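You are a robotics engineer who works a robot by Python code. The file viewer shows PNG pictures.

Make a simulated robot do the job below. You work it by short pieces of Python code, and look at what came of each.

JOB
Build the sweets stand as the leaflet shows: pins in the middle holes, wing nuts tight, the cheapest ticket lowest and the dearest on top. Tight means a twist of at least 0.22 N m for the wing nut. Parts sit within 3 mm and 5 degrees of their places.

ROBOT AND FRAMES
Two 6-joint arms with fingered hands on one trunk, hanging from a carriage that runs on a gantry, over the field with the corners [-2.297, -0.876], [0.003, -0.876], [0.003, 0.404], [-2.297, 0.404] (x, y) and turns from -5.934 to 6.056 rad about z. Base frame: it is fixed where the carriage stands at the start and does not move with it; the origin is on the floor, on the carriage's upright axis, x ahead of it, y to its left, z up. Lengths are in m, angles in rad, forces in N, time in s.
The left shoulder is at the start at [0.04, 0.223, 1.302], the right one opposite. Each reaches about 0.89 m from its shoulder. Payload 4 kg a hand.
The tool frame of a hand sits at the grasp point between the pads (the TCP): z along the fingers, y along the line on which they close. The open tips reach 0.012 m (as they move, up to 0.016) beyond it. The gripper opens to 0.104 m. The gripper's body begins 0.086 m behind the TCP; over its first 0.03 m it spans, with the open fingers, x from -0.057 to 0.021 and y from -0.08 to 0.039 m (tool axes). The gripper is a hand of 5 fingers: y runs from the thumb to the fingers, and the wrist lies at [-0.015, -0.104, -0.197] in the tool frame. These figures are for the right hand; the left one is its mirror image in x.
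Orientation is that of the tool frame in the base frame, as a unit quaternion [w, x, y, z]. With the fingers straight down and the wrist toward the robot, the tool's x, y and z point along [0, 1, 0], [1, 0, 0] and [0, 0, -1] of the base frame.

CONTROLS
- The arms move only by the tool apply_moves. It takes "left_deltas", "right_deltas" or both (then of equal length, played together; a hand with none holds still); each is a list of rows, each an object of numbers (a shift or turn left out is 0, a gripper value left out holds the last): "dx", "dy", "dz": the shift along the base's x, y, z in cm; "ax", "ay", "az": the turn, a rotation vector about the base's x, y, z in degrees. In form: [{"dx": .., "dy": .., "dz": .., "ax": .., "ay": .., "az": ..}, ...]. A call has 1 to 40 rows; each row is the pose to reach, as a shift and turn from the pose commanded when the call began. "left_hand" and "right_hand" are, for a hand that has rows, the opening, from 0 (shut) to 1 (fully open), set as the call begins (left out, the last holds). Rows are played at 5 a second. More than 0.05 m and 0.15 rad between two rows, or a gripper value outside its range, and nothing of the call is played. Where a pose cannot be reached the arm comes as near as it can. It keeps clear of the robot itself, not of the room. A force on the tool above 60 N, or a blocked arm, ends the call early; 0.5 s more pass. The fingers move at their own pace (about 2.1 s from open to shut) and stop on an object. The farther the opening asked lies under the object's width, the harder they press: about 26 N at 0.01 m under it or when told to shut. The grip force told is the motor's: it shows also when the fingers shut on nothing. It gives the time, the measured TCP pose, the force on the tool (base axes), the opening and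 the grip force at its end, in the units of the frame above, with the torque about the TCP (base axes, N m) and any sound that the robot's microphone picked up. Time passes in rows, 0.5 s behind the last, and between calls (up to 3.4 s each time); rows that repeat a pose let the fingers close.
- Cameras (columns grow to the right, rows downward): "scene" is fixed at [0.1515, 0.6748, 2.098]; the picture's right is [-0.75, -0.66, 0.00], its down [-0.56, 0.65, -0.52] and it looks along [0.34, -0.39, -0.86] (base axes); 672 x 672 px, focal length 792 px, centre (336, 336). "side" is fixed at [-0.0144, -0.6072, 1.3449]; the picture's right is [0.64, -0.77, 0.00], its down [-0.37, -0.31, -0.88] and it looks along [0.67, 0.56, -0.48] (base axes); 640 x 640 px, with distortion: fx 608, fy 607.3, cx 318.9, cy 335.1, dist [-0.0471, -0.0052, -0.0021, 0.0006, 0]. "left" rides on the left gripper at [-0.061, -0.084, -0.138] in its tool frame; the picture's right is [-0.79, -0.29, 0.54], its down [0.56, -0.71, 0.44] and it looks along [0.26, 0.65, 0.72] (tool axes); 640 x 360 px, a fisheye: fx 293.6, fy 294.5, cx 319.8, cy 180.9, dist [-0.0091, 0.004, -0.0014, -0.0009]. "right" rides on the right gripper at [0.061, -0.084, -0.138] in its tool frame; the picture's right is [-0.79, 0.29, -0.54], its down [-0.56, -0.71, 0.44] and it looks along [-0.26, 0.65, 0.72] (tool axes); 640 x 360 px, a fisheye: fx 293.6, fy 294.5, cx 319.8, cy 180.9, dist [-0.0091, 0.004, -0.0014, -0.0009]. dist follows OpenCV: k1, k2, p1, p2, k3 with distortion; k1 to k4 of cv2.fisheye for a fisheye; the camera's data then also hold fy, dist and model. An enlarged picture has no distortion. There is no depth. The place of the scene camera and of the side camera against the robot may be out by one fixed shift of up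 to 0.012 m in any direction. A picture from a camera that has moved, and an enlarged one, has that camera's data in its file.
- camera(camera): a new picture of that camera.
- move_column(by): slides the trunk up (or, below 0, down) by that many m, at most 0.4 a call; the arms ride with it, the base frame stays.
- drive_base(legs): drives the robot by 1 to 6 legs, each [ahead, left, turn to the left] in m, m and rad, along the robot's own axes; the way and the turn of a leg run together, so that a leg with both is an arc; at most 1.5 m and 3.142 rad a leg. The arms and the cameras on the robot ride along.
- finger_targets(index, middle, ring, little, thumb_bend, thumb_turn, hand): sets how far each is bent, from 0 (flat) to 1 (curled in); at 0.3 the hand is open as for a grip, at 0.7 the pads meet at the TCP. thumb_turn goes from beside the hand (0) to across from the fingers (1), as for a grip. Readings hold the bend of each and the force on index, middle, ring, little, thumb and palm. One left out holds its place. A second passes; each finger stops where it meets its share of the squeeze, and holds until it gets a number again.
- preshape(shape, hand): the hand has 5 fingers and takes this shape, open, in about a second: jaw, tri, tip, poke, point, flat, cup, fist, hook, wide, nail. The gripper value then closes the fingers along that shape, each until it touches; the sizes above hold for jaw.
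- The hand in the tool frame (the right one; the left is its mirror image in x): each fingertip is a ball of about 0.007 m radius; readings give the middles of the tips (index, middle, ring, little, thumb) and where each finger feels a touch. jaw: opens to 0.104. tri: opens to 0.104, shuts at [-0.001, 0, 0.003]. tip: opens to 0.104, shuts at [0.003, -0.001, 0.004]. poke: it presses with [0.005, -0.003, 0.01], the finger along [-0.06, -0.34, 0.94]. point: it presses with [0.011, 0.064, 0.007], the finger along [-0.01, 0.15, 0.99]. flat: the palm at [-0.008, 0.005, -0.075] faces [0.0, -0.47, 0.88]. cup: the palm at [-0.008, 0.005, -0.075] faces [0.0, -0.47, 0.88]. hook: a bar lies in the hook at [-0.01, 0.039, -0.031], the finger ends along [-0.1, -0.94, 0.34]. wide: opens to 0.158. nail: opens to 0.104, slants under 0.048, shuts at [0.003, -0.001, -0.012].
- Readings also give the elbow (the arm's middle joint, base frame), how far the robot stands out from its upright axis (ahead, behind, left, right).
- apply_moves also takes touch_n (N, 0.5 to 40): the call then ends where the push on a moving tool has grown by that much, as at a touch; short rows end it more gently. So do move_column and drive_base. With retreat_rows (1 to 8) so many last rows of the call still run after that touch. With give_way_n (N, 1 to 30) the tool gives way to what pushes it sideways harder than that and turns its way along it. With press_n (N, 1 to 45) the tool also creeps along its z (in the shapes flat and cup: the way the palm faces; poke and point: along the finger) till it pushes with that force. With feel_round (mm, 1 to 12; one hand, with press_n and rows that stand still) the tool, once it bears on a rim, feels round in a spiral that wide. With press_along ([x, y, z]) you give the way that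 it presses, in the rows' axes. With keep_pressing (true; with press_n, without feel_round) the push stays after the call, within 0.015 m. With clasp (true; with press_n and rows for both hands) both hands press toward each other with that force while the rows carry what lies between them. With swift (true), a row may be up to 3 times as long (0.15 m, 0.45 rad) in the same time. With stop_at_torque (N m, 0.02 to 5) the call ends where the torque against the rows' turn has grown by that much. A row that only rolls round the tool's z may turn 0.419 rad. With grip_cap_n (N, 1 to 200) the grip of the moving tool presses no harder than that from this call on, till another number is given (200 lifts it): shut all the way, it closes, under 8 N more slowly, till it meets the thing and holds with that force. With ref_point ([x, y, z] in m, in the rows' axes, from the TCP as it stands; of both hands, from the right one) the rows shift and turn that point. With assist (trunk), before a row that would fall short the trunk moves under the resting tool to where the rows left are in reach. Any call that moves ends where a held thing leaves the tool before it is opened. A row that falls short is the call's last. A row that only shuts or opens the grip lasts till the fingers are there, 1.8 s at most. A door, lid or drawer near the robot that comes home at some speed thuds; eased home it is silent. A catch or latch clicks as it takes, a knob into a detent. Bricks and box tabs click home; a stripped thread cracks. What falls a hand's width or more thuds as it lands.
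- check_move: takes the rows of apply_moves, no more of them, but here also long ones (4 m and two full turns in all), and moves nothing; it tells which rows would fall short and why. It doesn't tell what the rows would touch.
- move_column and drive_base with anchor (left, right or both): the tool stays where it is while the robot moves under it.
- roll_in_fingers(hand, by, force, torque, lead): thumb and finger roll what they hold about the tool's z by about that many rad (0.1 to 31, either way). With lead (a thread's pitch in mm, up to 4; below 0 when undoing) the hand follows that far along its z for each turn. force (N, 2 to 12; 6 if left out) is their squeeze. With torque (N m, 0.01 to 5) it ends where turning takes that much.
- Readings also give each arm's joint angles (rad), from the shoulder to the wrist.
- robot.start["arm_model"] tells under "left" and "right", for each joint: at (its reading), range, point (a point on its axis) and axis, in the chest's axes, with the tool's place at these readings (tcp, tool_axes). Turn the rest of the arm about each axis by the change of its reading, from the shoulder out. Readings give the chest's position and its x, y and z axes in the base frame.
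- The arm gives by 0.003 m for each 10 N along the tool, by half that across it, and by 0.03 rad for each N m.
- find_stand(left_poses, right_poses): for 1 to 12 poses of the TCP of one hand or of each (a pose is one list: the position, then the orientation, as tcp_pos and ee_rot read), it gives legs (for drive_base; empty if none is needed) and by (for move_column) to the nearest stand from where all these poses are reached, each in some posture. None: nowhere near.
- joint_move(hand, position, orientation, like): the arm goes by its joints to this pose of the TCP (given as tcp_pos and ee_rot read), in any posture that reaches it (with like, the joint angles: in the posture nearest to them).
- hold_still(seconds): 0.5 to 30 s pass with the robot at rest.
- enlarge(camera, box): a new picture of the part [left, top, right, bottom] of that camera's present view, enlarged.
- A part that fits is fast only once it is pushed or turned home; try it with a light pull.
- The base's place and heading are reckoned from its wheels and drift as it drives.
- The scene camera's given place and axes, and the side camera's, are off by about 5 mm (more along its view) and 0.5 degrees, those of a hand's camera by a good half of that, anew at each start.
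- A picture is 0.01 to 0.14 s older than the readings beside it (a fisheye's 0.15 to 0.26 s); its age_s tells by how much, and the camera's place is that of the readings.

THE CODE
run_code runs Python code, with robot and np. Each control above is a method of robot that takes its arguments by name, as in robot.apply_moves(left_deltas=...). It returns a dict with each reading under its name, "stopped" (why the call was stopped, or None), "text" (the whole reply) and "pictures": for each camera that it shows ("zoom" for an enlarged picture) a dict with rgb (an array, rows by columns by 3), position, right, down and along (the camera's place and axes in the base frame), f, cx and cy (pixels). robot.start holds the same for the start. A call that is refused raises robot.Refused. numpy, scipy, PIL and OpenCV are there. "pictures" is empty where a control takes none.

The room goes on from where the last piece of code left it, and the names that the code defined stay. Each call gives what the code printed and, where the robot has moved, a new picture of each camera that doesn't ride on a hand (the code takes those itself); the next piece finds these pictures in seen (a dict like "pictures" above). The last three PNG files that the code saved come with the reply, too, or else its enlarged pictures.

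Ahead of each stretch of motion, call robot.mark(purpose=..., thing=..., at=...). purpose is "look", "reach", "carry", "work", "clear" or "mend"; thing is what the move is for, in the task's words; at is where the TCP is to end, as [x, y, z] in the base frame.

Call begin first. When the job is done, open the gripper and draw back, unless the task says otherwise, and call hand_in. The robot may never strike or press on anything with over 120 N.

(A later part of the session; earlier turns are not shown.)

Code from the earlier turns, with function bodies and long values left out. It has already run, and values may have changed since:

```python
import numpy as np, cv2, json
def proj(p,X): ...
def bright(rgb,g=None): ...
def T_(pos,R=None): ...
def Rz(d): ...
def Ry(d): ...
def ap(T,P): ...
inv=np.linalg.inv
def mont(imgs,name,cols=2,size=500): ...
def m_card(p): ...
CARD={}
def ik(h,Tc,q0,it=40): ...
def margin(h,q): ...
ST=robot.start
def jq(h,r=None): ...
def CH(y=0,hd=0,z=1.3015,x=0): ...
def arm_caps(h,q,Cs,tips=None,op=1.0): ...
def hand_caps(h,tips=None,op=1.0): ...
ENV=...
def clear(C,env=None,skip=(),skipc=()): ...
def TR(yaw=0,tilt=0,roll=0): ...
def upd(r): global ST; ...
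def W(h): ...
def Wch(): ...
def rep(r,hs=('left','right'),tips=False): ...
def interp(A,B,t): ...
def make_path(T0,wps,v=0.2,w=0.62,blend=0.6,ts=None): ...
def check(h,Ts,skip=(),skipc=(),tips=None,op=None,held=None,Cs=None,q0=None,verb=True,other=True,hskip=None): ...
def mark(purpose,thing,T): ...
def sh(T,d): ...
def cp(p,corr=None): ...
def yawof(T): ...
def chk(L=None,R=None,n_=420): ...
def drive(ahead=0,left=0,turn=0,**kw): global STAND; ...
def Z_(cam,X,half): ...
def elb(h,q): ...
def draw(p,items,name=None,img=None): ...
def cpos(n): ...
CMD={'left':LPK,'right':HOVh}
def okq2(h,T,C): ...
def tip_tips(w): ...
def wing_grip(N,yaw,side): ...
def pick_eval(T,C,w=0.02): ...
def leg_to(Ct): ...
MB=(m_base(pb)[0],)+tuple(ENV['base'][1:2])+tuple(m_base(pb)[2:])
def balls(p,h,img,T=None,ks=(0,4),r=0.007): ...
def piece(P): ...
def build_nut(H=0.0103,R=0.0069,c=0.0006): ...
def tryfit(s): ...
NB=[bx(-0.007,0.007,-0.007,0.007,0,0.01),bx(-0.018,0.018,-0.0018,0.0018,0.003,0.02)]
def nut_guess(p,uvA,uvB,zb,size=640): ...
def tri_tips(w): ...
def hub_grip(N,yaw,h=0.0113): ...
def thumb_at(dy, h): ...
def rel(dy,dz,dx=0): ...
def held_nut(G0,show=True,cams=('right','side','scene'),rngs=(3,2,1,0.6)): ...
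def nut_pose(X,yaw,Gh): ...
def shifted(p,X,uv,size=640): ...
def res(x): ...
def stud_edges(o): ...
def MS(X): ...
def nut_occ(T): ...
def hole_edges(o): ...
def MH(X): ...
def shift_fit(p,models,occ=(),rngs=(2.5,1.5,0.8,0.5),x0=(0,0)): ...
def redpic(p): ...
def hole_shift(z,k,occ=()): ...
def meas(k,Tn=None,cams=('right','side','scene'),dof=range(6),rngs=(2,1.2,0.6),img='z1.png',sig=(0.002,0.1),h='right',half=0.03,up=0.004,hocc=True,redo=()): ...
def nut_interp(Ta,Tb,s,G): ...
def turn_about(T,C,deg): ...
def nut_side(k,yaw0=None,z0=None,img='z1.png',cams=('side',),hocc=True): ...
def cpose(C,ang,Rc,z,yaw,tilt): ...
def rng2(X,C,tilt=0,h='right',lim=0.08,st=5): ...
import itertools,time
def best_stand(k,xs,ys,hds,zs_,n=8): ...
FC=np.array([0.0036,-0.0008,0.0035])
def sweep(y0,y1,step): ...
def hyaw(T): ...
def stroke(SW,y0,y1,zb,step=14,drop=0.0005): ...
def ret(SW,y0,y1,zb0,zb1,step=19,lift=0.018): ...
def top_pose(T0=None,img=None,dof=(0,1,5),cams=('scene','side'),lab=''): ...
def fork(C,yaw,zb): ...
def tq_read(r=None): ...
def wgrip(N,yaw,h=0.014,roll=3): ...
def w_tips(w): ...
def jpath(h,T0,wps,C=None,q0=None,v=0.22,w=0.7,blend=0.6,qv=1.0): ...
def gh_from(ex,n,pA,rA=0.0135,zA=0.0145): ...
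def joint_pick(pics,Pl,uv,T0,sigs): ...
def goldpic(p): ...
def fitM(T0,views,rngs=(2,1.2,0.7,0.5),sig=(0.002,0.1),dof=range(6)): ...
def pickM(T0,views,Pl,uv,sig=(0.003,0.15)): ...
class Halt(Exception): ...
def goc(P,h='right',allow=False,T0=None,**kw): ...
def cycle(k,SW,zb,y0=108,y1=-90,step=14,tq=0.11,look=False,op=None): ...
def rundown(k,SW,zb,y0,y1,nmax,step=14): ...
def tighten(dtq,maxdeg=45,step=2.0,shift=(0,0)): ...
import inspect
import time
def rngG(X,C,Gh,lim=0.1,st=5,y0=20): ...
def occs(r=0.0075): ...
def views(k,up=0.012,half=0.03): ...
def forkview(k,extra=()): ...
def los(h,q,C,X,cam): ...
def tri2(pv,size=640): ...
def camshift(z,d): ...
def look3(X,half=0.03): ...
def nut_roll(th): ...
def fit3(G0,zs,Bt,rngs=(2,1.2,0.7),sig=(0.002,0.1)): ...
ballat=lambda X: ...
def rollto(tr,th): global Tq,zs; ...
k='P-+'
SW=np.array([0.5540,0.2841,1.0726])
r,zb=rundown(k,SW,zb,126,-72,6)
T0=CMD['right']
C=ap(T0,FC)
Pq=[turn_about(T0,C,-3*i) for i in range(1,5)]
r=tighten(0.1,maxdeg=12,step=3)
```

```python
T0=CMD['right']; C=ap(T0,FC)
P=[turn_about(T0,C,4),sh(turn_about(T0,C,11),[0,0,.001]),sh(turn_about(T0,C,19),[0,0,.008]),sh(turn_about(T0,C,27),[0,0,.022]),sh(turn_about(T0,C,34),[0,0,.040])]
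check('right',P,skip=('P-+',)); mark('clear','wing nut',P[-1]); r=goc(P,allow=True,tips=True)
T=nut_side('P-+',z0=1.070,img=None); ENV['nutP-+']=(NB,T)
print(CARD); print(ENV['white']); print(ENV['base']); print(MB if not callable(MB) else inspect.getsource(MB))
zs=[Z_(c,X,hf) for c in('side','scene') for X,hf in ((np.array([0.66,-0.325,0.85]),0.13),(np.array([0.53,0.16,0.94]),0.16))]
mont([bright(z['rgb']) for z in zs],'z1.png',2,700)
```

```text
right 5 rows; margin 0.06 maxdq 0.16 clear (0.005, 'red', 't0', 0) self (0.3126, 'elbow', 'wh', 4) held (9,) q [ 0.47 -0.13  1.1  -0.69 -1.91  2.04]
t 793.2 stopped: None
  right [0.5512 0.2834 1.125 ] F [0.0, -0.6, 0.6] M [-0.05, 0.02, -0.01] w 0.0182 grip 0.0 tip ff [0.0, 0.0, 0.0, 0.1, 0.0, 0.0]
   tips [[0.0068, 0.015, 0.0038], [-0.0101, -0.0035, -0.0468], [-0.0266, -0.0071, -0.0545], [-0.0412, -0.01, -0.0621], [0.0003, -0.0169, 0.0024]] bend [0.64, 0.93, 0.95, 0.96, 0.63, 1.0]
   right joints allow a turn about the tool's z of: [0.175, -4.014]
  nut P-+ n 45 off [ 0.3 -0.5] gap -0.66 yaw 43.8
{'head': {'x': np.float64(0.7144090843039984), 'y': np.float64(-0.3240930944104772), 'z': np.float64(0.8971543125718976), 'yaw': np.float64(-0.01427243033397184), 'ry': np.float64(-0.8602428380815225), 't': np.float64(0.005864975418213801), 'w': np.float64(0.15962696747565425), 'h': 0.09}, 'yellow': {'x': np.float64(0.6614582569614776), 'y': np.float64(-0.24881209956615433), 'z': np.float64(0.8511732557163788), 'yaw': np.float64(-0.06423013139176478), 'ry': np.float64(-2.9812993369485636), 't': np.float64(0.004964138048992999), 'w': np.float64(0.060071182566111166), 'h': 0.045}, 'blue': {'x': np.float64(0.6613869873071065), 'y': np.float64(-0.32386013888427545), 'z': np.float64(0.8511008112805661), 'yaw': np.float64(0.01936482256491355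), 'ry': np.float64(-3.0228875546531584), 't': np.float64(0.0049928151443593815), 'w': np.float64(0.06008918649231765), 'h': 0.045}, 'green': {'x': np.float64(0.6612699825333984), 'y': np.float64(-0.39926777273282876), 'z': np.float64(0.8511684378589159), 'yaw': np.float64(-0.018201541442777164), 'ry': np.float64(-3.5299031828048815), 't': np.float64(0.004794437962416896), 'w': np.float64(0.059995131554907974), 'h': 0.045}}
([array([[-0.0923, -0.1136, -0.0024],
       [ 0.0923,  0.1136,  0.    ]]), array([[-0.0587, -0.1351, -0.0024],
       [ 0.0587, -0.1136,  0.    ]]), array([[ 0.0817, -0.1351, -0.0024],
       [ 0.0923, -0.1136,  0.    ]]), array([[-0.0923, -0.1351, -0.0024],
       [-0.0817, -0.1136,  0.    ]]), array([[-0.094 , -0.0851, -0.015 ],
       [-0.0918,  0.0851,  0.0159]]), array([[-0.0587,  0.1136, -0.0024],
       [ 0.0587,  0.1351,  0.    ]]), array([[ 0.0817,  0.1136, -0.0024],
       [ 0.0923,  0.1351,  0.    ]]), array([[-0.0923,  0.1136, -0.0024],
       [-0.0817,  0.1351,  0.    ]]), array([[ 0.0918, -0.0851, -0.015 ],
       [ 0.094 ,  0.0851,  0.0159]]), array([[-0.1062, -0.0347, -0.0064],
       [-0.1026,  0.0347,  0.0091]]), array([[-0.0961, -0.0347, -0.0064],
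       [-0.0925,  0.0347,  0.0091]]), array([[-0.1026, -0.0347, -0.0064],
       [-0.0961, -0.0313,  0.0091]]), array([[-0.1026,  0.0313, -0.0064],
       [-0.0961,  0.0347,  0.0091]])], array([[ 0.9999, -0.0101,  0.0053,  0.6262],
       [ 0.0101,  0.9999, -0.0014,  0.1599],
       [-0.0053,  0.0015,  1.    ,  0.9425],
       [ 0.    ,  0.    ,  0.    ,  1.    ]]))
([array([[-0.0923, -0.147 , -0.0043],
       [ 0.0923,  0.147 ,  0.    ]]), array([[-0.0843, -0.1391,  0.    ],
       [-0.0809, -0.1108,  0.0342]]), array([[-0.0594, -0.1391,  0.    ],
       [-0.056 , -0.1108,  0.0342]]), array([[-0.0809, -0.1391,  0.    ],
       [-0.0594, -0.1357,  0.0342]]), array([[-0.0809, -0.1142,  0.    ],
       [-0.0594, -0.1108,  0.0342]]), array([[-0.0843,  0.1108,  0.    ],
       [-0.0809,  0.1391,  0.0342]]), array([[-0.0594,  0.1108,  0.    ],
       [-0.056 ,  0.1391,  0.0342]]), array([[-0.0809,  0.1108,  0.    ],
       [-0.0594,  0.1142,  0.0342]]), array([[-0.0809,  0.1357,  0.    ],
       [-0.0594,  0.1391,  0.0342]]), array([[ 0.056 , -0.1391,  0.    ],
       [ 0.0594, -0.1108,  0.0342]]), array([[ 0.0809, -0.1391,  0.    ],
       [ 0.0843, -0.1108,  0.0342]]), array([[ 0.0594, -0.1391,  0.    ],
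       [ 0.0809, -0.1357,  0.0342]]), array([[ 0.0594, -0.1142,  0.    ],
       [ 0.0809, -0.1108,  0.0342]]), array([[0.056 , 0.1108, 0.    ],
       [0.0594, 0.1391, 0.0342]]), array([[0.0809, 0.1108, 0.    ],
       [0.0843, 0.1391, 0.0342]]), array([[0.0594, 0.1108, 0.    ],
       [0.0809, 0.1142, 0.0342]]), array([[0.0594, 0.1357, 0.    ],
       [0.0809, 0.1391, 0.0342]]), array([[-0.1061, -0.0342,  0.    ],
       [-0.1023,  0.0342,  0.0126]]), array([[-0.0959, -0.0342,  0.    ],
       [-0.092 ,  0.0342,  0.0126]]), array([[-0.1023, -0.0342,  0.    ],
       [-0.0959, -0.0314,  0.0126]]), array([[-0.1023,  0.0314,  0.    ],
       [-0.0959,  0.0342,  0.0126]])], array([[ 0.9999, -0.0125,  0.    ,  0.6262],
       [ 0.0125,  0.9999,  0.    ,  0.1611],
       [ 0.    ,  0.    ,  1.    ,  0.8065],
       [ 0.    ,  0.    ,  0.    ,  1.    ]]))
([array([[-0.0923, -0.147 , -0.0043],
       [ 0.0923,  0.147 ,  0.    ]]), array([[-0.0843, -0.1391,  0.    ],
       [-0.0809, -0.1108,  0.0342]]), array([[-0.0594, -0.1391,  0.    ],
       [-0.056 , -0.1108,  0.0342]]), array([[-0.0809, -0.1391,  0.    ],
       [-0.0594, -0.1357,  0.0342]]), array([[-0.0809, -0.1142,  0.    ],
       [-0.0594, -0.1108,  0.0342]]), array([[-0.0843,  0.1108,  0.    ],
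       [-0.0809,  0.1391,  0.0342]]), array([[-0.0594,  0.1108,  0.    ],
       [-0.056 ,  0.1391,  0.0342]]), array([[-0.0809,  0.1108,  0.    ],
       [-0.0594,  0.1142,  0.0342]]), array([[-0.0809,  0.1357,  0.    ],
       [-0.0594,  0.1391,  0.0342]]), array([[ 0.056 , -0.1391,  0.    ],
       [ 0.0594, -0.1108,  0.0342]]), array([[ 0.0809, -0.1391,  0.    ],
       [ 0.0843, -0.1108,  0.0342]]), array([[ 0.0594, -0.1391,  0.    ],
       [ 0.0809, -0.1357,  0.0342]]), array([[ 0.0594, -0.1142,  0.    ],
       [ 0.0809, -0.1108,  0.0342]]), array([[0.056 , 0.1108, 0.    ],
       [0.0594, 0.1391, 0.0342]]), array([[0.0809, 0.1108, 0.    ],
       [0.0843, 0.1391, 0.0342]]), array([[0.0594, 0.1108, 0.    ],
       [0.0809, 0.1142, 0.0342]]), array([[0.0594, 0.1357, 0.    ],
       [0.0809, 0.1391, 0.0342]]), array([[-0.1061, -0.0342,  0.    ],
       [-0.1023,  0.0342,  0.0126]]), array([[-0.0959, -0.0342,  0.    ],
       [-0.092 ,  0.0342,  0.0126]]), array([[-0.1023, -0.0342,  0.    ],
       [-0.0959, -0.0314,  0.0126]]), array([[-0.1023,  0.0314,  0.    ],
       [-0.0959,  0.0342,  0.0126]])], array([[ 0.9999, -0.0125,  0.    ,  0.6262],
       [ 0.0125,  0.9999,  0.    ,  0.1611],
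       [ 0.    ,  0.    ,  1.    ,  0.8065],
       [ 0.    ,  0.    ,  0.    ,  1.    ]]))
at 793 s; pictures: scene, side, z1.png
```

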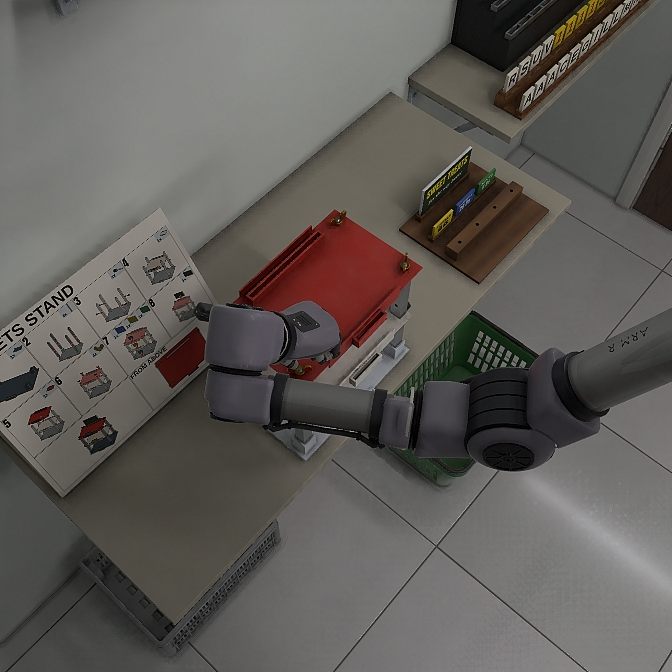

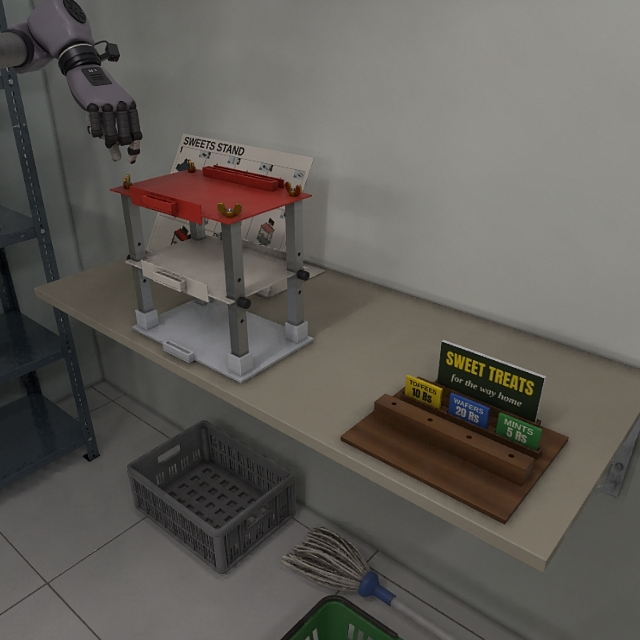

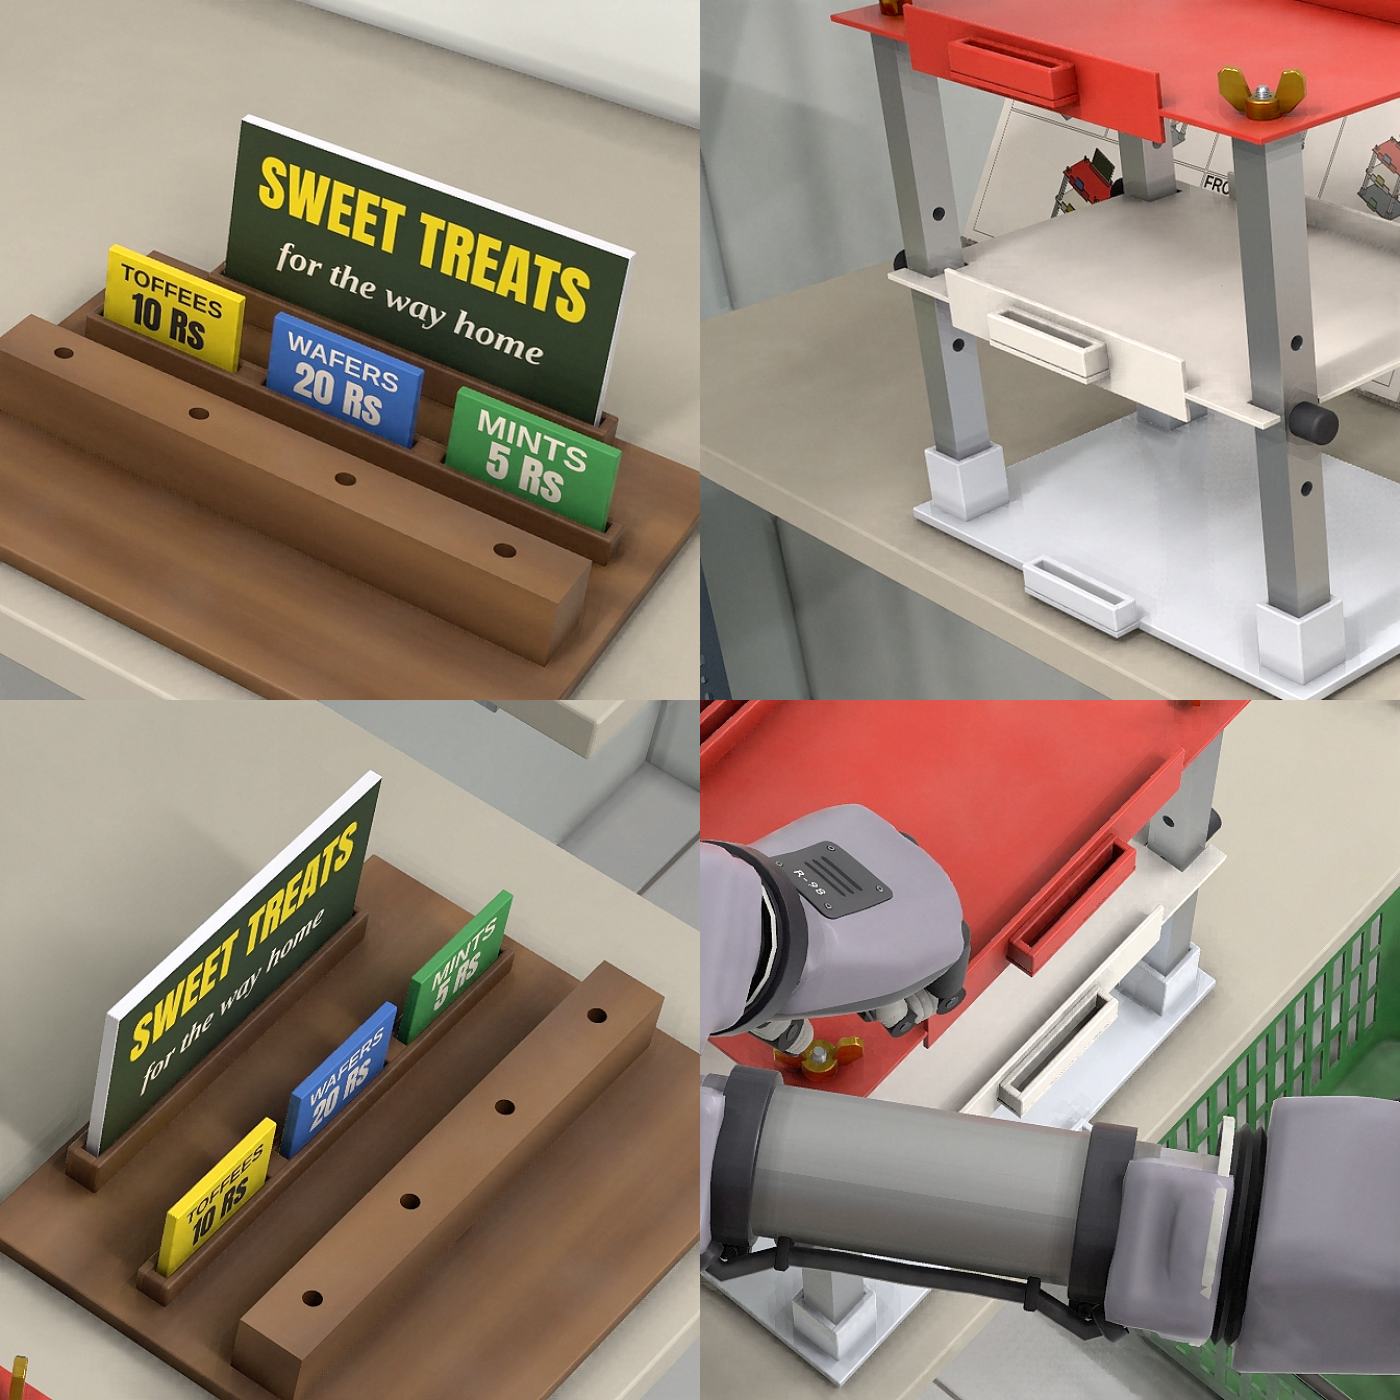

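```python
SLOT={'green':ENV['base'][1]@T_([-0.0991,0,0.0126]),'yellow':ENV['white'][1]@T_([-0.09935,0,0.0091]),'blue':ENV['red'][1]@T_([-0.0997,0,0.0096]),'head':ENV['red'][1]@T_([0.07005,0,0.0159])}
for n in SLOT: print(n,SLOT[n][:3,3],yawof(SLOT[n]))
def RW(rho,yaw=0): return Rz(yaw)@Ry(-rho)@TR(-90)
print(RW(35))
tasks={'A':[T_([0.662,-0.324,z],TR(0,3)) for z in(0.843,0.89)],'B':[T_([0.527,0.159,z],TR(0)) for z in(1.10,1.135)],
 'C':[T_([0.662,-0.399,z],RW(35)) for z in(0.845,0.885)],'D':[T_([0.527,0.16,z],RW(35)) for z in(0.845,0.87)]+[T_([0.47,0.16,0.875],RW(35))],
 'E':[T_([0.662,-0.249,z],RW(35)) for z in(0.845,0.885)],'F':[T_([0.527,0.16,z],RW(35)) for z in(0.975,1.0)]+[T_([0.47,0.16,1.005],RW(35))],
 'G':[T_([0.7144,-0.324,z],TR(0,1)) for z in(0.885,0.92)],'H':[T_([0.696,0.161,z],TR(0)) for z in(1.15,1.19)]}
t0=time.time(); TAB={}
YS=[-0.15,-0.05,0.05,0.15,0.25,0.33]; HD=[0,15,28,45]; CZ=[1.2,1.3,1.4,1.5,1.6]
for n,Ts in tasks.items():
    for y,hd_,cz in itertools.product(YS,HD,CZ):
        C=CH(y,hd_,cz,0.0); m=9
        for T in Ts:
            m=min(m,okq2('right',T,C)[0])
            if m<0.1: break
        TAB[n,y,hd_,cz]=m
print(time.time()-t0)
for hd_ in HD:
    print('heading',hd_)
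    for y in YS:
        print('  y %5.2f'%y,' '.join('%s:%s'%(n,('%.2f@%.1f'%max((TAB[n,y,hd_,cz],cz) for cz in CZ)) if max(TAB[n,y,hd_,cz] for cz in CZ)>0.1 else '   -    ') for n in tasks))
```

```text
green [0.5271 0.1598 0.8191] 0.7177876988825425
yellow [0.5269 0.1589 0.9521] 0.579936807699242
blue [0.526  0.1588 1.0795] 0.7371346616816326
head [0.6957 0.161  1.0858] 0.7371346616816326
[[ 0.8192  0.      0.5736]
 [ 0.     -1.      0.    ]
 [ 0.5736  0.     -0.8192]]
32.77648687362671
heading 0
  y -0.15 A:0.22@1.4 B:   -     C:0.16@1.3 D:   -     E:   -     F:   -     G:0.22@1.3 H:   -    
  y -0.05 A:0.41@1.2 B:   -     C:0.35@1.3 D:   -     E:   -     F:   -     G:0.41@1.2 H:   -    
  y  0.05 A:0.61@1.2 B:   -     C:0.56@1.2 D:   -     E:0.25@1.3 F:   -     G:0.60@1.2 H:   -    
  y  0.15 A:0.70@1.2 B:   -     C:0.75@1.2 D:   -     E:0.45@1.2 F:   -     G:0.45@1.2 H:   -    
  y  0.25 A:0.40@1.2 B:   -     C:0.43@1.2 D:   -     E:0.66@1.2 F:   -     G:   -     H:   -    
  y  0.33 A:   -     B:   -     C:   -     D:   -     E:0.68@1.2 F:   -     G:   -     H:0.21@1.6
heading 15
  y -0.15 A:0.50@1.3 B:   -     C:0.43@1.4 D:   -     E:0.19@1.4 F:   -     G:0.52@1.3 H:   -    
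  y -0.05 A:0.75@1.3 B:   -     C:0.65@1.3 D:   -     E:0.34@1.4 F:   -     G:0.74@1.3 H:   -    
  y  0.05 A:0.93@1.3 B:   -     C:0.76@1.3 D:   -     E:0.54@1.3 F:   -     G:0.84@1.3 H:   -    
  y  0.15 A:0.96@1.2 B:   -     C:0.75@1.3 D:   -     E:0.71@1.3 F:   -     G:0.73@1.2 H:0.15@1.6
  y  0.25 A:0.80@1.2 B:   -     C:0.79@1.2 D:   -     E:0.84@1.3 F:   -     G:0.40@1.2 H:0.33@1.6
  y  0.33 A:   -     B:0.42@1.6 C:0.37@1.2 D:   -     E:0.77@1.2 F:   -     G:   -     H:0.50@1.6
heading 28
  y -0.15 A:0.73@1.4 B:   -     C:0.50@1.4 D:   -     E:0.37@1.4 F:   -     G:0.78@1.4 H:   -    
  y -0.05 A:0.72@1.4 B:   -     C:0.53@1.3 D:   -     E:0.48@1.4 F:   -     G:0.86@1.3 H:0.11@1.6
  y  0.05 A:0.55@1.4 B:   -     C:0.47@1.4 D:   -     E:0.50@1.4 F:   -     G:0.84@1.3 H:0.22@1.6
  y  0.15 A:0.44@1.4 B:   -     C:0.43@1.4 D:   -     E:0.53@1.3 F:   -     G:0.58@1.3 H:0.40@1.6
  y  0.25 A:0.25@1.3 B:0.44@1.6 C:0.39@1.3 D:   -     E:0.47@1.4 F:   -     G:0.34@1.3 H:0.62@1.6
  y  0.33 A:0.13@1.2 B:0.44@1.6 C:   -     D:0.16@1.5 E:0.29@1.4 F:0.25@1.6 G:   -     H:0.71@1.6
heading 45
  y -0.15 A:0.65@1.4 B:   -     C:0.22@1.4 D:   -     E:0.32@1.4 F:   -     G:0.78@1.4 H:0.28@1.5
  y -0.05 A:0.25@1.4 B:   -     C:   -     D:   -     E:0.27@1.4 F:   -     G:0.40@1.5 H:0.40@1.6
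  y  0.05 A:   -     B:   -     C:   -     D:   -     E:0.14@1.4 F:   -     G:0.27@1.5 H:0.57@1.6
  y  0.15 A:   -     B:0.47@1.6 C:   -     D:   -     E:   -     F:   -     G:0.18@1.4 H:0.59@1.6
  y  0.25 A:   -     B:0.35@1.6 C:   -     D:0.25@1.4 E:   -     F:0.21@1.5 G:   -     H:0.66@1.6
  y  0.33 A:   -     B:   -     C:   -     D:0.24@1.4 E:   -     F:0.29@1.5 G:   -     H:   -
at 793 s; pictures: none, as the robot has not moved
```

```python
t0=time.time()
def best_cz(n,x,y,hd_,CZ=(1.2,1.27,1.34,1.41,1.48,1.55,1.61)):
    out=(-1,0)
    for cz in CZ:
        C=CH(y,hd_,cz,x); m=9
        for T in tasks[n]:
            m=min(m,okq2('right',T,C)[0])
            if m<0.1: break
        out=max(out,(round(float(m),2),cz))
    return out
for x in(-0.08,-0.16):
  for hd_ in (15,28):
    print('x',x,'heading',hd_)
    for y in (0.0,0.1,0.2,0.3):
        print('  y %5.2f'%y,' '.join('%s:%s'%(n,('%.2f@%.2f'%b) if b[0]>0.1 else '    -    ') for n in tasks for b in [best_cz(n,x,y,hd_)]))
print(time.time()-t0)
```

```text
x -0.08 heading 15
  y  0.00 A:0.79@1.27 B:    -     C:0.62@1.27 D:    -     E:0.47@1.20 F:    -     G:0.62@1.20 H:    -    
  y  0.10 A:0.79@1.20 B:    -     C:0.71@1.20 D:    -     E:0.64@1.27 F:    -     G:0.36@1.20 H:0.15@1.48
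  y  0.20 A:0.40@1.20 B:    -     C:0.41@1.20 D:    -     E:0.68@1.20 F:    -     G:    -     H:0.30@1.55
  y  0.30 A:    -     B:0.39@1.61 C:    -     D:    -     E:0.59@1.20 F:    -     G:    -     H:0.48@1.41
x -0.08 heading 28
  y  0.00 A:0.92@1.27 B:    -     C:0.66@1.27 D:    -     E:0.63@1.34 F:    -     G:0.81@1.27 H:0.24@1.48
  y  0.10 A:0.75@1.27 B:0.11@1.34 C:0.72@1.27 D:    -     E:0.65@1.34 F:    -     G:0.74@1.20 H:0.39@1.55
  y  0.20 A:0.67@1.20 B:0.41@1.61 C:0.71@1.20 D:    -     E:0.72@1.27 F:    -     G:    -     H:0.56@1.55
  y  0.30 A:    -     B:0.68@1.61 C:    -     D:0.31@1.41 E:0.64@1.20 F:0.32@1.55 G:    -     H:0.74@1.61
x -0.16 heading 15
  y  0.00 A:0.29@1.20 B:    -     C:0.18@1.20 D:    -     E:0.19@1.20 F:    -     G:    -     H:    -    
  y  0.10 A:    -     B:    -     C:    -     D:    -     E:0.23@1.20 F:    -     G:    -     H:    -    
  y  0.20 A:    -     B:0.25@1.61 C:    -     D:    -     E:    -     F:    -     G:    -     H:    -    
  y  0.30 A:    -     B:0.44@1.61 C:    -     D:    -     E:    -     F:0.12@1.48 G:    -     H:    -    
x -0.16 heading 28
  y  0.00 A:0.72@1.20 B:0.17@1.61 C:0.61@1.20 D:    -     E:0.57@1.20 F:    -     G:0.11@1.20 H:    -    
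  y  0.10 A:0.43@1.20 B:0.31@1.61 C:0.40@1.20 D:    -     E:0.64@1.20 F:    -     G:    -     H:    -    
  y  0.20 A:    -     B:0.50@1.55 C:    -     D:0.20@1.34 E:0.53@1.20 F:0.21@1.48 G:    -     H:0.44@1.34
  y  0.30 A:    -     B:0.71@1.61 C:    -     D:0.41@1.34 E:0.14@1.20 F:0.41@1.48 G:    -     H:0.59@1.41
31.899382829666138
at 793 s; pictures: none, as the robot has not moved
```

```python
t0=time.time(); res=[]
CZs={'A':(1.1,1.2,1.3),'B':(1.55,1.61),'C':(1.1,1.2,1.3),'D':(1.27,1.34,1.41),'E':(1.2,1.3),'F':(1.41,1.48,1.55)}
for x,y,hd_ in itertools.product((-0.06,-0.1,-0.14),(0.16,0.2,0.24),(28,33,38)):
    b={n:best_cz(n,x,y,hd_,CZs[n]) for n in CZs}; res.append((min(v[0] for v in b.values()),x,y,hd_,b))
res.sort(key=lambda r:-r[0])
for r_ in res[:8]: print(r_)
print(time.time()-t0); print(ST['text'][-900:])
```

```text
(0.27, -0.14, 0.2, 33, {'A': (0.41, 1.1), 'B': (0.6, 1.55), 'C': (0.6, 1.1), 'D': (0.28, 1.41), 'E': (0.71, 1.2), 'F': (0.27, 1.48)})
(0.2, -0.1, 0.24, 33, {'A': (0.24, 1.2), 'B': (0.64, 1.61), 'C': (0.2, 1.2), 'D': (0.26, 1.41), 'E': (0.62, 1.3), 'F': (0.27, 1.55)})
(0.17, -0.14, 0.2, 28, {'A': (0.24, 1.1), 'B': (0.48, 1.55), 'C': (0.29, 1.1), 'D': (0.17, 1.41), 'E': (0.69, 1.2), 'F': (0.19, 1.55)})
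(0.16, -0.14, 0.16, 33, {'A': (0.46, 1.2), 'B': (0.5, 1.55), 'C': (0.49, 1.2), 'D': (0.21, 1.41), 'E': (0.63, 1.2), 'F': (0.16, 1.55)})
(0.08, -0.1, 0.16, 38, {'A': (0.33, 1.3), 'B': (0.55, 1.61), 'C': (0.44, 1.3), 'D': (0.08, 1.41), 'E': (0.43, 1.3), 'F': (0.1, 1.55)})
(0.07, -0.06, 0.2, 33, {'A': (0.34, 1.3), 'B': (0.5, 1.55), 'C': (0.5, 1.3), 'D': (0.07, 1.34), 'E': (0.44, 1.3), 'F': (0.08, 1.48)})
(0.07, -0.1, 0.16, 28, {'A': (0.73, 1.2), 'B': (0.34, 1.61), 'C': (0.71, 1.2), 'D': (0.1, 1.34), 'E': (0.67, 1.3), 'F': (0.07, 1.48)})
(0.05, -0.06, 0.16, 33, {'A': (0.05, 1.3), 'B': (0.38, 1.61), 'C': (0.41, 1.3), 'D': (0.06, 1.41), 'E': (0.49, 1.3), 'F': (0.08, 1.55)})
8.238661766052246
2927]
right_tcp_pos: [0.5479, 0.2812, 1.1255]
right_ee_rot: [0.001, 1.0, -0.013, -0.002]
right_force: [0.0, -0.6, 0.6]
right_wrist_torque: [-0.05, 0.02, -0.01]
right_width: 0.0182
right_grip_force: 0.0
right_shape: tip
right_bend: [0.64, 0.93, 0.95, 0.96, 0.63, 1.0]
right_finger forces: [0.0, 0.0, 0.0, 0.1, 0.0, 0.0]
right_fingertips: [[0.0068, 0.015, 0.0038], [-0.0101, -0.0035, -0.0468], [-0.0266, -0.0071, -0.0545], [-0.0412, -0.01, -0.0621], [0.0003, -0.0169, 0.0024]]
right_joint angles: [0.475, -0.126, 0.0, 1.094, -0.677, -1.913, 2.047]
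right_elbow: [0.2475, 0.2679, 1.3207]
right joints allow a turn about the tool's z of: [0.175, -4.014]
trunk travel left (down, up): [-0.781, 0.019]
robot x, y, heading: [-0.0343, 0.3192, 0.493]
stands out: [0.617, 0.149, 0.363, 0.355]
chest position: [-0.0339, 0.3191, 1.6085]
chest axes: [[0.8807, 0.4736, 0.0], [-0.4736, 0.8807, 0.0], [0.0, 0.0, 1.0]]
at 793 s; pictures: none, as the robot has not moved
```

```python
for x,y,hd_ in((-0.14,0.2,33),(-0.13,0.18,34),(-0.14,0.18,36),(-0.12,0.2,33)):
    print(x,y,hd_)
    for n in 'ABCDEFH':
        o=[]
        for cz in np.arange(1.1,1.62,0.05):
            m=min(okq2('right',T,CH(y,hd_,cz,x))[0] for T in tasks[n]); o.append('%5.2f'%m if m>0 else '   - ')
        print('  ',n,' '.join(o))
print('    ',' '.join('%5.2f'%c for c in np.arange(1.1,1.62,0.05)))
for T in tasks['D']+tasks['F']:
    m,q=okq2('right',T,CH(0.2,33,1.41 if T[2,3]<0.9 else 1.5,-0.14)); print(np.round(q,2),margin('right',q),elb('right',q))
```

```text
-0.14 0.2 33
   A  0.41  0.28    -     -     -     -     -     -     -     -     - 
   B    -     -     -     -     -   0.07  0.19  0.33  0.47  0.60  0.58
   C  0.60  0.30  0.24    -     -     -     -     -     -     -     - 
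   D  0.07  0.15  0.23  0.24  0.24  0.27  0.29  0.11    -     -     - 
   E  0.55  0.62  0.71  0.63  0.40    -     -     -     -     -     - 
   F    -     -   0.03  0.10  0.18  0.25  0.24  0.25  0.28  0.25    - 
   H  0.00  0.30  0.30  0.32  0.36  0.42  0.50  0.59  0.63  0.50  0.30
-0.13 0.18 34
   A    -     -   0.46  0.13    -     -     -     -     -     -     - 
   B    -     -     -     -     -   0.05  0.17  0.31  0.45  0.56  0.55
   C    -     -   0.51  0.24    -     -     -     -     -     -     - 
   D  0.08  0.15  0.13  0.10  0.11  0.15  0.22  0.09    -     -     - 
   E    -   0.59  0.66  0.70  0.55  0.25    -     -     -     -     - 
   F    -     -   0.04  0.11  0.16  0.11  0.10  0.12  0.17  0.23    - 
   H  0.17  0.26  0.26  0.28  0.32  0.38  0.47  0.56  0.67  0.57  0.39
-0.14 0.18 36
   A    -     -   0.36    -     -     -     -     -     -     -     - 
   B    -     -     -     -     -   0.05  0.18  0.31  0.46  0.60  0.60
   C    -     -   0.45  0.13    -     -     -     -     -     -     - 
   D  0.04  0.11  0.19  0.27  0.28  0.29  0.30  0.10    -     -     - 
   E    -   0.52  0.62  0.66  0.51  0.18    -     -     -     -     - 
   F    -     -     -   0.07  0.14  0.22  0.28  0.29  0.30  0.23    - 
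   H  0.12  0.27  0.27  0.29  0.33  0.39  0.47  0.57  0.68  0.55  0.37
-0.12 0.2 33
   A    -   0.56  0.40    -     -     -     -     -     -     -     - 
   B    -     -     -     -     -   0.02  0.16  0.30  0.44  0.58  0.56
   C    -     -   0.48  0.20    -     -     -     -     -     -     - 
   D  0.08  0.15  0.08  0.06  0.06  0.10  0.17  0.15    -     -     - 
   E    -   0.23  0.66  0.69  0.57  0.26    -     -     -     -     - 
   F    -     -   0.04  0.11  0.12  0.07  0.06  0.08  0.13  0.20  0.04
   H  0.22  0.21  0.21  0.24  0.28  0.35  0.43  0.53  0.64  0.66  0.50
      1.10  1.15  1.20  1.25  1.30  1.35  1.40  1.45  1.50  1.55  1.60
[ 0.39 -0.03  0.78 -0.95 -1.27  2.72] 0.28342758109151633 0.24538817356952308
[ 0.36 -0.04  0.91 -0.93 -1.34  2.63] 0.36351821097988807 0.24091102636741518
[ 0.19 -0.11  1.15 -0.98 -1.4   2.59] 0.2952683118355403 0.19889878958895404
[ 0.34 -0.04  0.98 -0.92 -1.37  2.59] 0.36145878349248656 0.23894400606632712
[ 0.33 -0.04  1.08 -0.91 -1.43  2.52] 0.3582443394513034 0.23649505748774938
[ 0.18 -0.12  1.29 -0.98 -1.48  2.47] 0.2837882720971018 0.1936282139717294
at 793 s; pictures: none, as the robot has not moved
```

```python
Cs_=CH(0.18,36,Wch()[2,3],-0.14); leg=leg_to(Cs_); print(leg)
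C0=Wch(); q0=jq('right')
for s in np.linspace(0,1,6):
    C=interp(C0,Cs_,s); print(clear(arm_caps('right',q0,C,tri_tips(0.1))),clear(arm_caps('left',jq('left'),C,ST['left_fingertips'])))
def cardT(n): return m_card(CARD[n])[1]
def tgrip(Tc,depth=0.012): return Tc@T_([0,0,-depth+0.0035],TR(0))@T_([0.001,0,0])
Gb=tgrip(cardT('blue')); print(Gb)
dz=-0.39; C1=sh(Cs_,[0,0,dz]); m,qg=okq2('right',Gb,C1); print(m,qg)
Hb=sh(Gb,[-0.003,0,0.04-dz]); qh,ok=ik('right',inv(Cs_)@Hb,qg,60)
T1=Cs_@inv(C0)@W('right'); print(T1[:3,3],Hb[:3,3])
P=jpath('right',T1,[(Hb,qh)],C=Cs_,q0=q0); print(len(P)); check('right',P,tips=tri_tips(0.04),Cs=Cs_,q0=q0)
print(np.round([np.r_[T[:3,3],hyaw(T),T[2,2]] for T in P[::2]],3))
for s in np.linspace(0,1,5):
    C=sh(Cs_,[0,0,dz*s]); print(clear(arm_caps('right',qh,C,tri_tips(0.023))),clear(arm_caps('left',jq('left'),C,ST['left_fingertips'])))
print('at grip',clear(arm_caps('right',qg,C1,tri_tips(0.023)),skip=('blue',)))
```

```text
(-0.16857990380746044, -0.06321135712990746, 7.946861380047224)
(0.0289, 'red', 't1') (0.1063, 'shelving', 'f3')
(0.0291, 'red', 't0') (0.13, 'shelving', 'f3')
(0.0295, 'red', 't0') (0.1541, 'shelving', 'f3')
(0.0384, 'red', 't0') (0.1786, 'shelving', 'f3')
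(0.0499, 'red', 't0') (0.2034, 'shelving', 'f3')
(0.0662, 'red', 't0') (0.2287, 'shelving', 'f3')
[[-0.0003  0.9986  0.0527  0.6618]
 [ 1.      0.0003  0.     -0.3229]
 [ 0.      0.0527 -0.9986  0.8426]
 [ 0.      0.      0.      1.    ]]
0.27382303679471043 [ 0.3404  1.1542  0.6238  1.2478 -0.7786 -0.3074]
[0.4416 0.2207 1.1247] [ 0.6588 -0.3229  1.2726]
20
  right 20 rows; margin 0.11 maxdq 0.15 clear (-0.0066, 'red', 'f0', 5) self (0.3203, 'upper', 'wh', 0) held (9,) q [ 0.06  1.3   0.84  1.39 -0.74 -0.11]
[[  0.444   0.215   1.119 -82.622  -1.   ]
 [  0.458   0.177   1.085 -75.22   -0.99 ]
 [  0.477   0.107   1.044 -62.45   -0.952]
 [  0.497   0.027   1.024 -49.312  -0.908]
 [  0.519  -0.054   1.028 -37.709  -0.886]
 [  0.546  -0.129   1.055 -27.9    -0.899]
 [  0.575  -0.196   1.098 -19.138  -0.934]
 [  0.606  -0.251   1.155 -11.105  -0.972]
 [  0.637  -0.296   1.22   -4.166  -0.997]
 [  0.656  -0.319   1.265  -0.509  -0.999]]
(0.2975, 'wall', 'f1') (0.2286, 'shelving', 'f3')
(0.2701, 'head', 't1') (0.2286, 'shelving', 'f3')
(0.1737, 'head', 't1') (0.2286, 'shelving', 'f3')
(0.0799, 'head', 't1') (0.2286, 'shelving', 'f3')
(0.0139, 'head', 'f1') (0.2286, 'shelving', 'f3')
at grip (0.0013, 'head', 'f1')
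at 793 s; pictures: none, as the robot has not moved
```

```python
mark('reach','ticket 20 Rs',Gb)
r=upd(robot.preshape(shape='tri',hand='right'))
r=drive(*[float(v) for v in leg]); CMD['right']=W('right'); CMD['left']=W('left')
dz=-0.40; C1=sh(Wch(),[0,0,dz]); m,qg=okq2('right',Gb,C1); print(m,qg)
Hb=sh(Gb,[-0.002,0,0.04-dz]); T0=W('right')
P=make_path(T0,[T_([0.50,0.02,1.17],TR(-45)),Hb],v=0.22,w=0.7); check('right',P,tips=tri_tips(0.06)); print(np.round([np.r_[T[:3,3],hyaw(T)] for T in P[::3]],3)); print(chk(R=P))
```

```text
t 795.8 stopped: None
  left [-0.0001  0.6523  1.1886] F [-1.3, 0.8, 0.4] M [0.04, -0.02, 0.0] w 0.0306 grip 0.1 tri ff [0.0, 0.0, 0.0, 0.0, 0.0, 0.0]
  right [0.4407 0.2207 1.1259] F [0.5, 0.7, 0.6] M [0.03, 0.02, 0.01] w 0.0991 grip 0.0 tri ff [0.0, 0.1, 0.1, 0.1, 0.1, 0.1]
  odo [-0.1427, 0.1762, 0.637] chest [-0.143, 0.1746, 1.6093] yaw 36.28
0.33998186321028223 [ 0.2692  1.1849  0.69    1.274  -0.7754 -0.2466]
  IK fails at row 10 of 17 [ 0.5807 -0.1531  1.2269] [-0.3982  1.2497  1.6626  0.5358 -0.9995  1.4187]
[[  0.443   0.212   1.128 -82.049]
 [  0.471   0.119   1.148 -64.103]
 [  0.511  -0.001   1.178 -42.685]
 [  0.563  -0.115   1.214 -27.236]
 [  0.616  -0.229   1.252 -12.328]
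 [  0.656  -0.315   1.28   -1.009]]
  check_move: right hand would fall short: row 11, 12, 13, 14, 15, 16, 17 (row 11: the arm can't take that pose from this posture; short by 0.025 m and 0.052 rad; another posture of the arm reaches the last pose; with assist the robot looks for a place from which the rows are in reach)
False
at 796 s; pictures: scene, side
```

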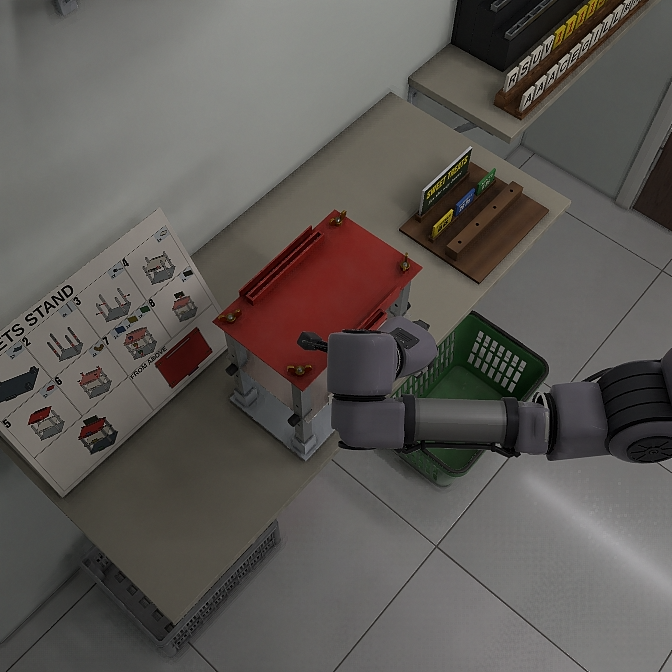

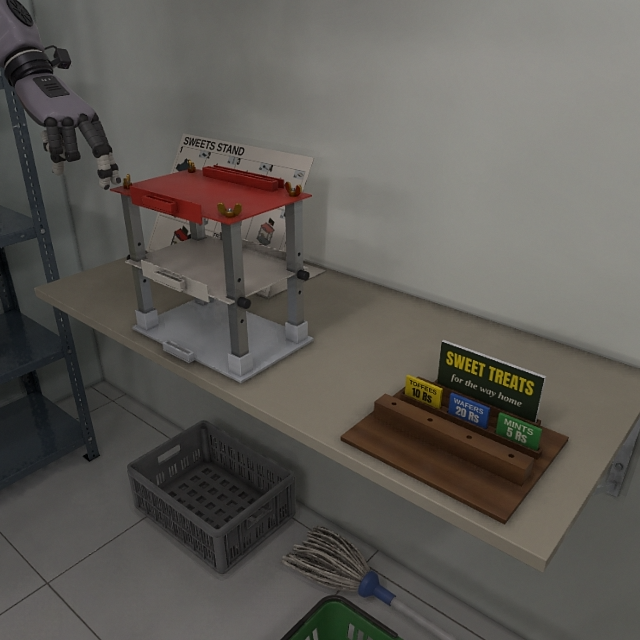

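```python
qh,ok=ik('right',inv(Wch())@Hb,qg,60)
for via in ([T_([0.47,0.12,1.13],TR(-35)),T_([0.54,-0.08,1.14],TR(0,5))],[T_([0.48,0.05,1.12],TR(-25,5))],[T_([0.50,0.0,1.12],TR(-15,8))]):
    try:
        P=jpath('right',T0,via+[(Hb,qh)],w=0.7); check('right',P,tips=tri_tips(0.06)); print(np.round([np.r_[T[:3,3],hyaw(T),T[2,2]] for T in P[::3]],3)); chk(R=P)
    except AssertionError as e: print('fail',e)
```

```text
right 22 rows; margin 0.11 maxdq 0.17 clear (0.0192, 'nutP--', 't0', 9) self (0.3167, 'elbow', 'wh', 0) held (9,) q [ 0.03  1.33  0.87  1.42 -0.74 -0.08]
[[  0.442   0.217   1.124 -82.131  -1.   ]
 [  0.458   0.174   1.113 -64.329  -0.998]
 [  0.471   0.124   1.121 -41.052  -1.   ]
 [  0.504   0.024   1.108 -23.636  -0.998]
 [  0.542  -0.082   1.128  -4.07   -0.997]
 [  0.6    -0.183   1.161   0.598  -0.995]
 [  0.645  -0.281   1.233   0.317  -0.998]
 [  0.66   -0.323   1.283   0.019  -0.999]]
  check_move: every row is in reach
  right 23 rows; margin 0.12 maxdq 0.18 clear (0.0082, 'red', 't0', 10) self (0.3187, 'elbow', 'wh', 0) held (9,) q [ 0.03  1.33  0.87  1.42 -0.74 -0.08]
[[  0.443   0.213   1.122 -82.244  -1.   ]
 [  0.464   0.142   1.096 -65.474  -0.999]
 [  0.478   0.076   1.101 -42.324  -1.   ]
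 [  0.492   0.03    1.1   -20.758  -0.999]
 [  0.534  -0.071   1.076  -5.261  -0.977]
 [  0.583  -0.179   1.118   0.406  -0.975]
 [  0.628  -0.266   1.2     0.946  -0.995]
 [  0.657  -0.318   1.275   0.127  -0.999]]
  check_move: every row is in reach
  right 23 rows; margin 0.11 maxdq 0.19 clear (0.0077, 'red', 't0', 6) self (0.3187, 'elbow', 'wh', 0) held (9,) q [ 0.03  1.33  0.87  1.42 -0.74 -0.08]
[[  0.443   0.214   1.121 -82.688  -1.   ]
 [  0.47    0.129   1.086 -68.991  -0.999]
 [  0.494   0.042   1.085 -46.125  -0.998]
 [  0.502   0.003   1.107 -23.305  -0.994]
 [  0.532  -0.064   1.094  -6.428  -0.994]
 [  0.583  -0.174   1.122   0.308  -0.983]
 [  0.629  -0.264   1.201   1.042  -0.995]
 [  0.658  -0.318   1.275   0.135  -0.999]]
  check_move: every row is in reach
at 796 s; pictures: scene, side
```

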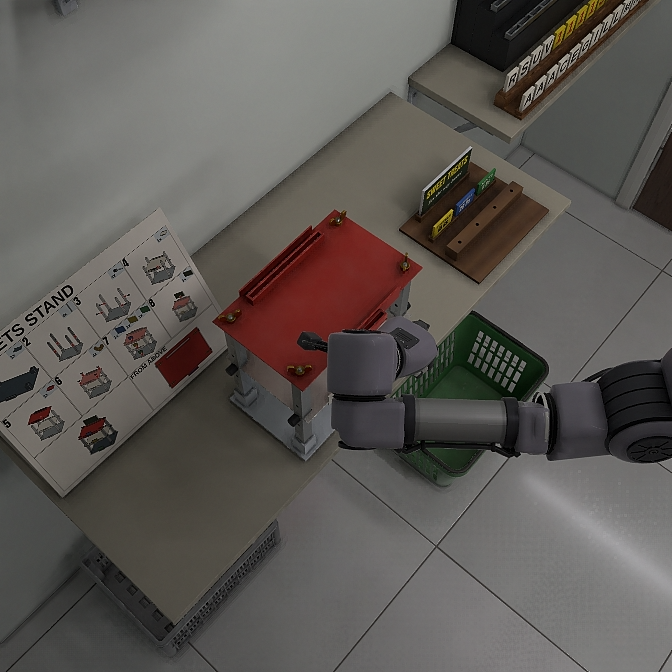

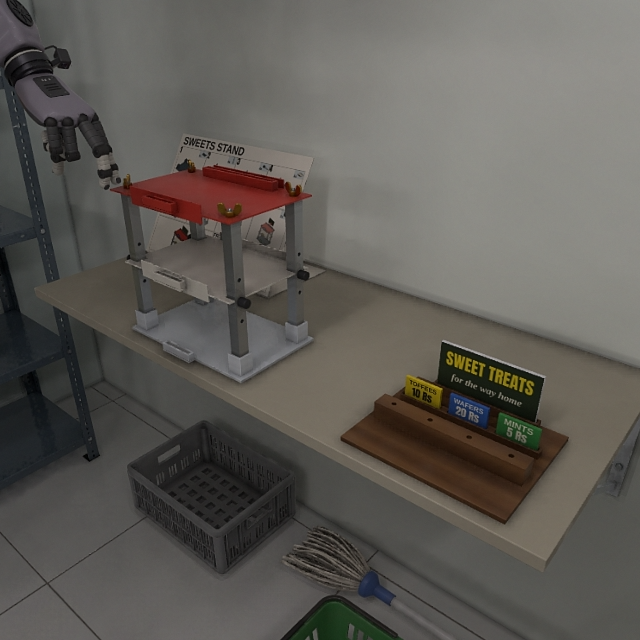

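```python
Hb=sh(Gb,[-0.003,0,0.042-dz]); qh,ok=ik('right',inv(Wch())@Hb,qg,60)
P=jpath('right',T0,[T_([0.465,0.12,1.145],TR(-35)),T_([0.53,-0.08,1.165],TR(0,5)),(Hb,qh)],w=0.7); check('right',P,tips=tri_tips(0.06)); assert chk(R=P)
mark('reach','ticket 20 Rs',Gb); r=goc(P,T0=T0,right_hand=0.18,tips=True)
r=upd(robot.move_column(by=dz)); rep(r,['right'],True); CMD['right']=W('right'); CMD['left']=W('left')
X=cpos('blue')+[0.015,0,0.03]
zs=[Z_(c,X,0.075) for c in('side','scene','right')]
def caps_draw(z,im,T=None,h='right',names=None):
    q=cp(z); T=W(h) if T is None else T
    for a,b,r_,n in hand_caps(h,ST[h+'_fingertips']):
        if names and n not in names: continue
        for X_ in(ap(T,a),ap(T,b)):
            c=proj(q,X_)[0]; rr=np.linalg.norm(proj(q,X_+r_*q['right'])[0]-c); cv2.circle(im,(int(c[0]),int(c[1])),int(rr),(255,0,0),1)
    return im
mont([caps_draw(z,draw(z,[m_card(CARD['blue']),m_card(CARD['head'])]),names=('f0','f1','t0','t1','t4')) for z in zs],'z1.png',3,660)
```

```text
right 23 rows; margin 0.11 maxdq 0.20 clear (0.04, 'nutP--', 't0', 9) self (0.3166, 'elbow', 'wh', 0) held (9,) q [-0.01  1.34  0.88  1.45 -0.72 -0.07]
  check_move: every row is in reach
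t 800.8 stopped: None
  right [ 0.6596 -0.3226  1.2821] F [-0.5, 0.6, 0.8] M [0.03, 0.02, 0.01] w 0.0179 grip 0.0 tri ff [0.1, 0.0, 0.0, 0.1, 0.1, 0.0]
   tips [[0.0066, 0.0169, 0.0037], [-0.01, 0.017, 0.0036], [-0.0266, -0.0071, -0.0545], [-0.0424, -0.0103, -0.0608], [-0.0004, -0.0173, 0.0035]] bend [0.63, 0.63, 0.95, 0.96, 0.64, 1.0]
   right joints allow a turn about the tool's z of: [0.0, 0.0]
t 806.2 stopped: None
  right [ 0.66   -0.3232  0.883 ] F [0.8, -0.2, -0.4] M [0.0, -0.01, 0.01] w 0.0179 grip 0.0 tri ff [0.0, 0.0, 0.0, 0.0, 0.1, 0.0]
   tips [[0.0066, 0.0169, 0.0037], [-0.01, 0.017, 0.0036], [-0.0266, -0.0071, -0.0545], [-0.0424, -0.0103, -0.0608], [-0.0004, -0.0173, 0.0035]] bend [0.63, 0.63, 0.95, 0.96, 0.64, 1.0]
at 806 s; pictures: scene, side, z1.png
```

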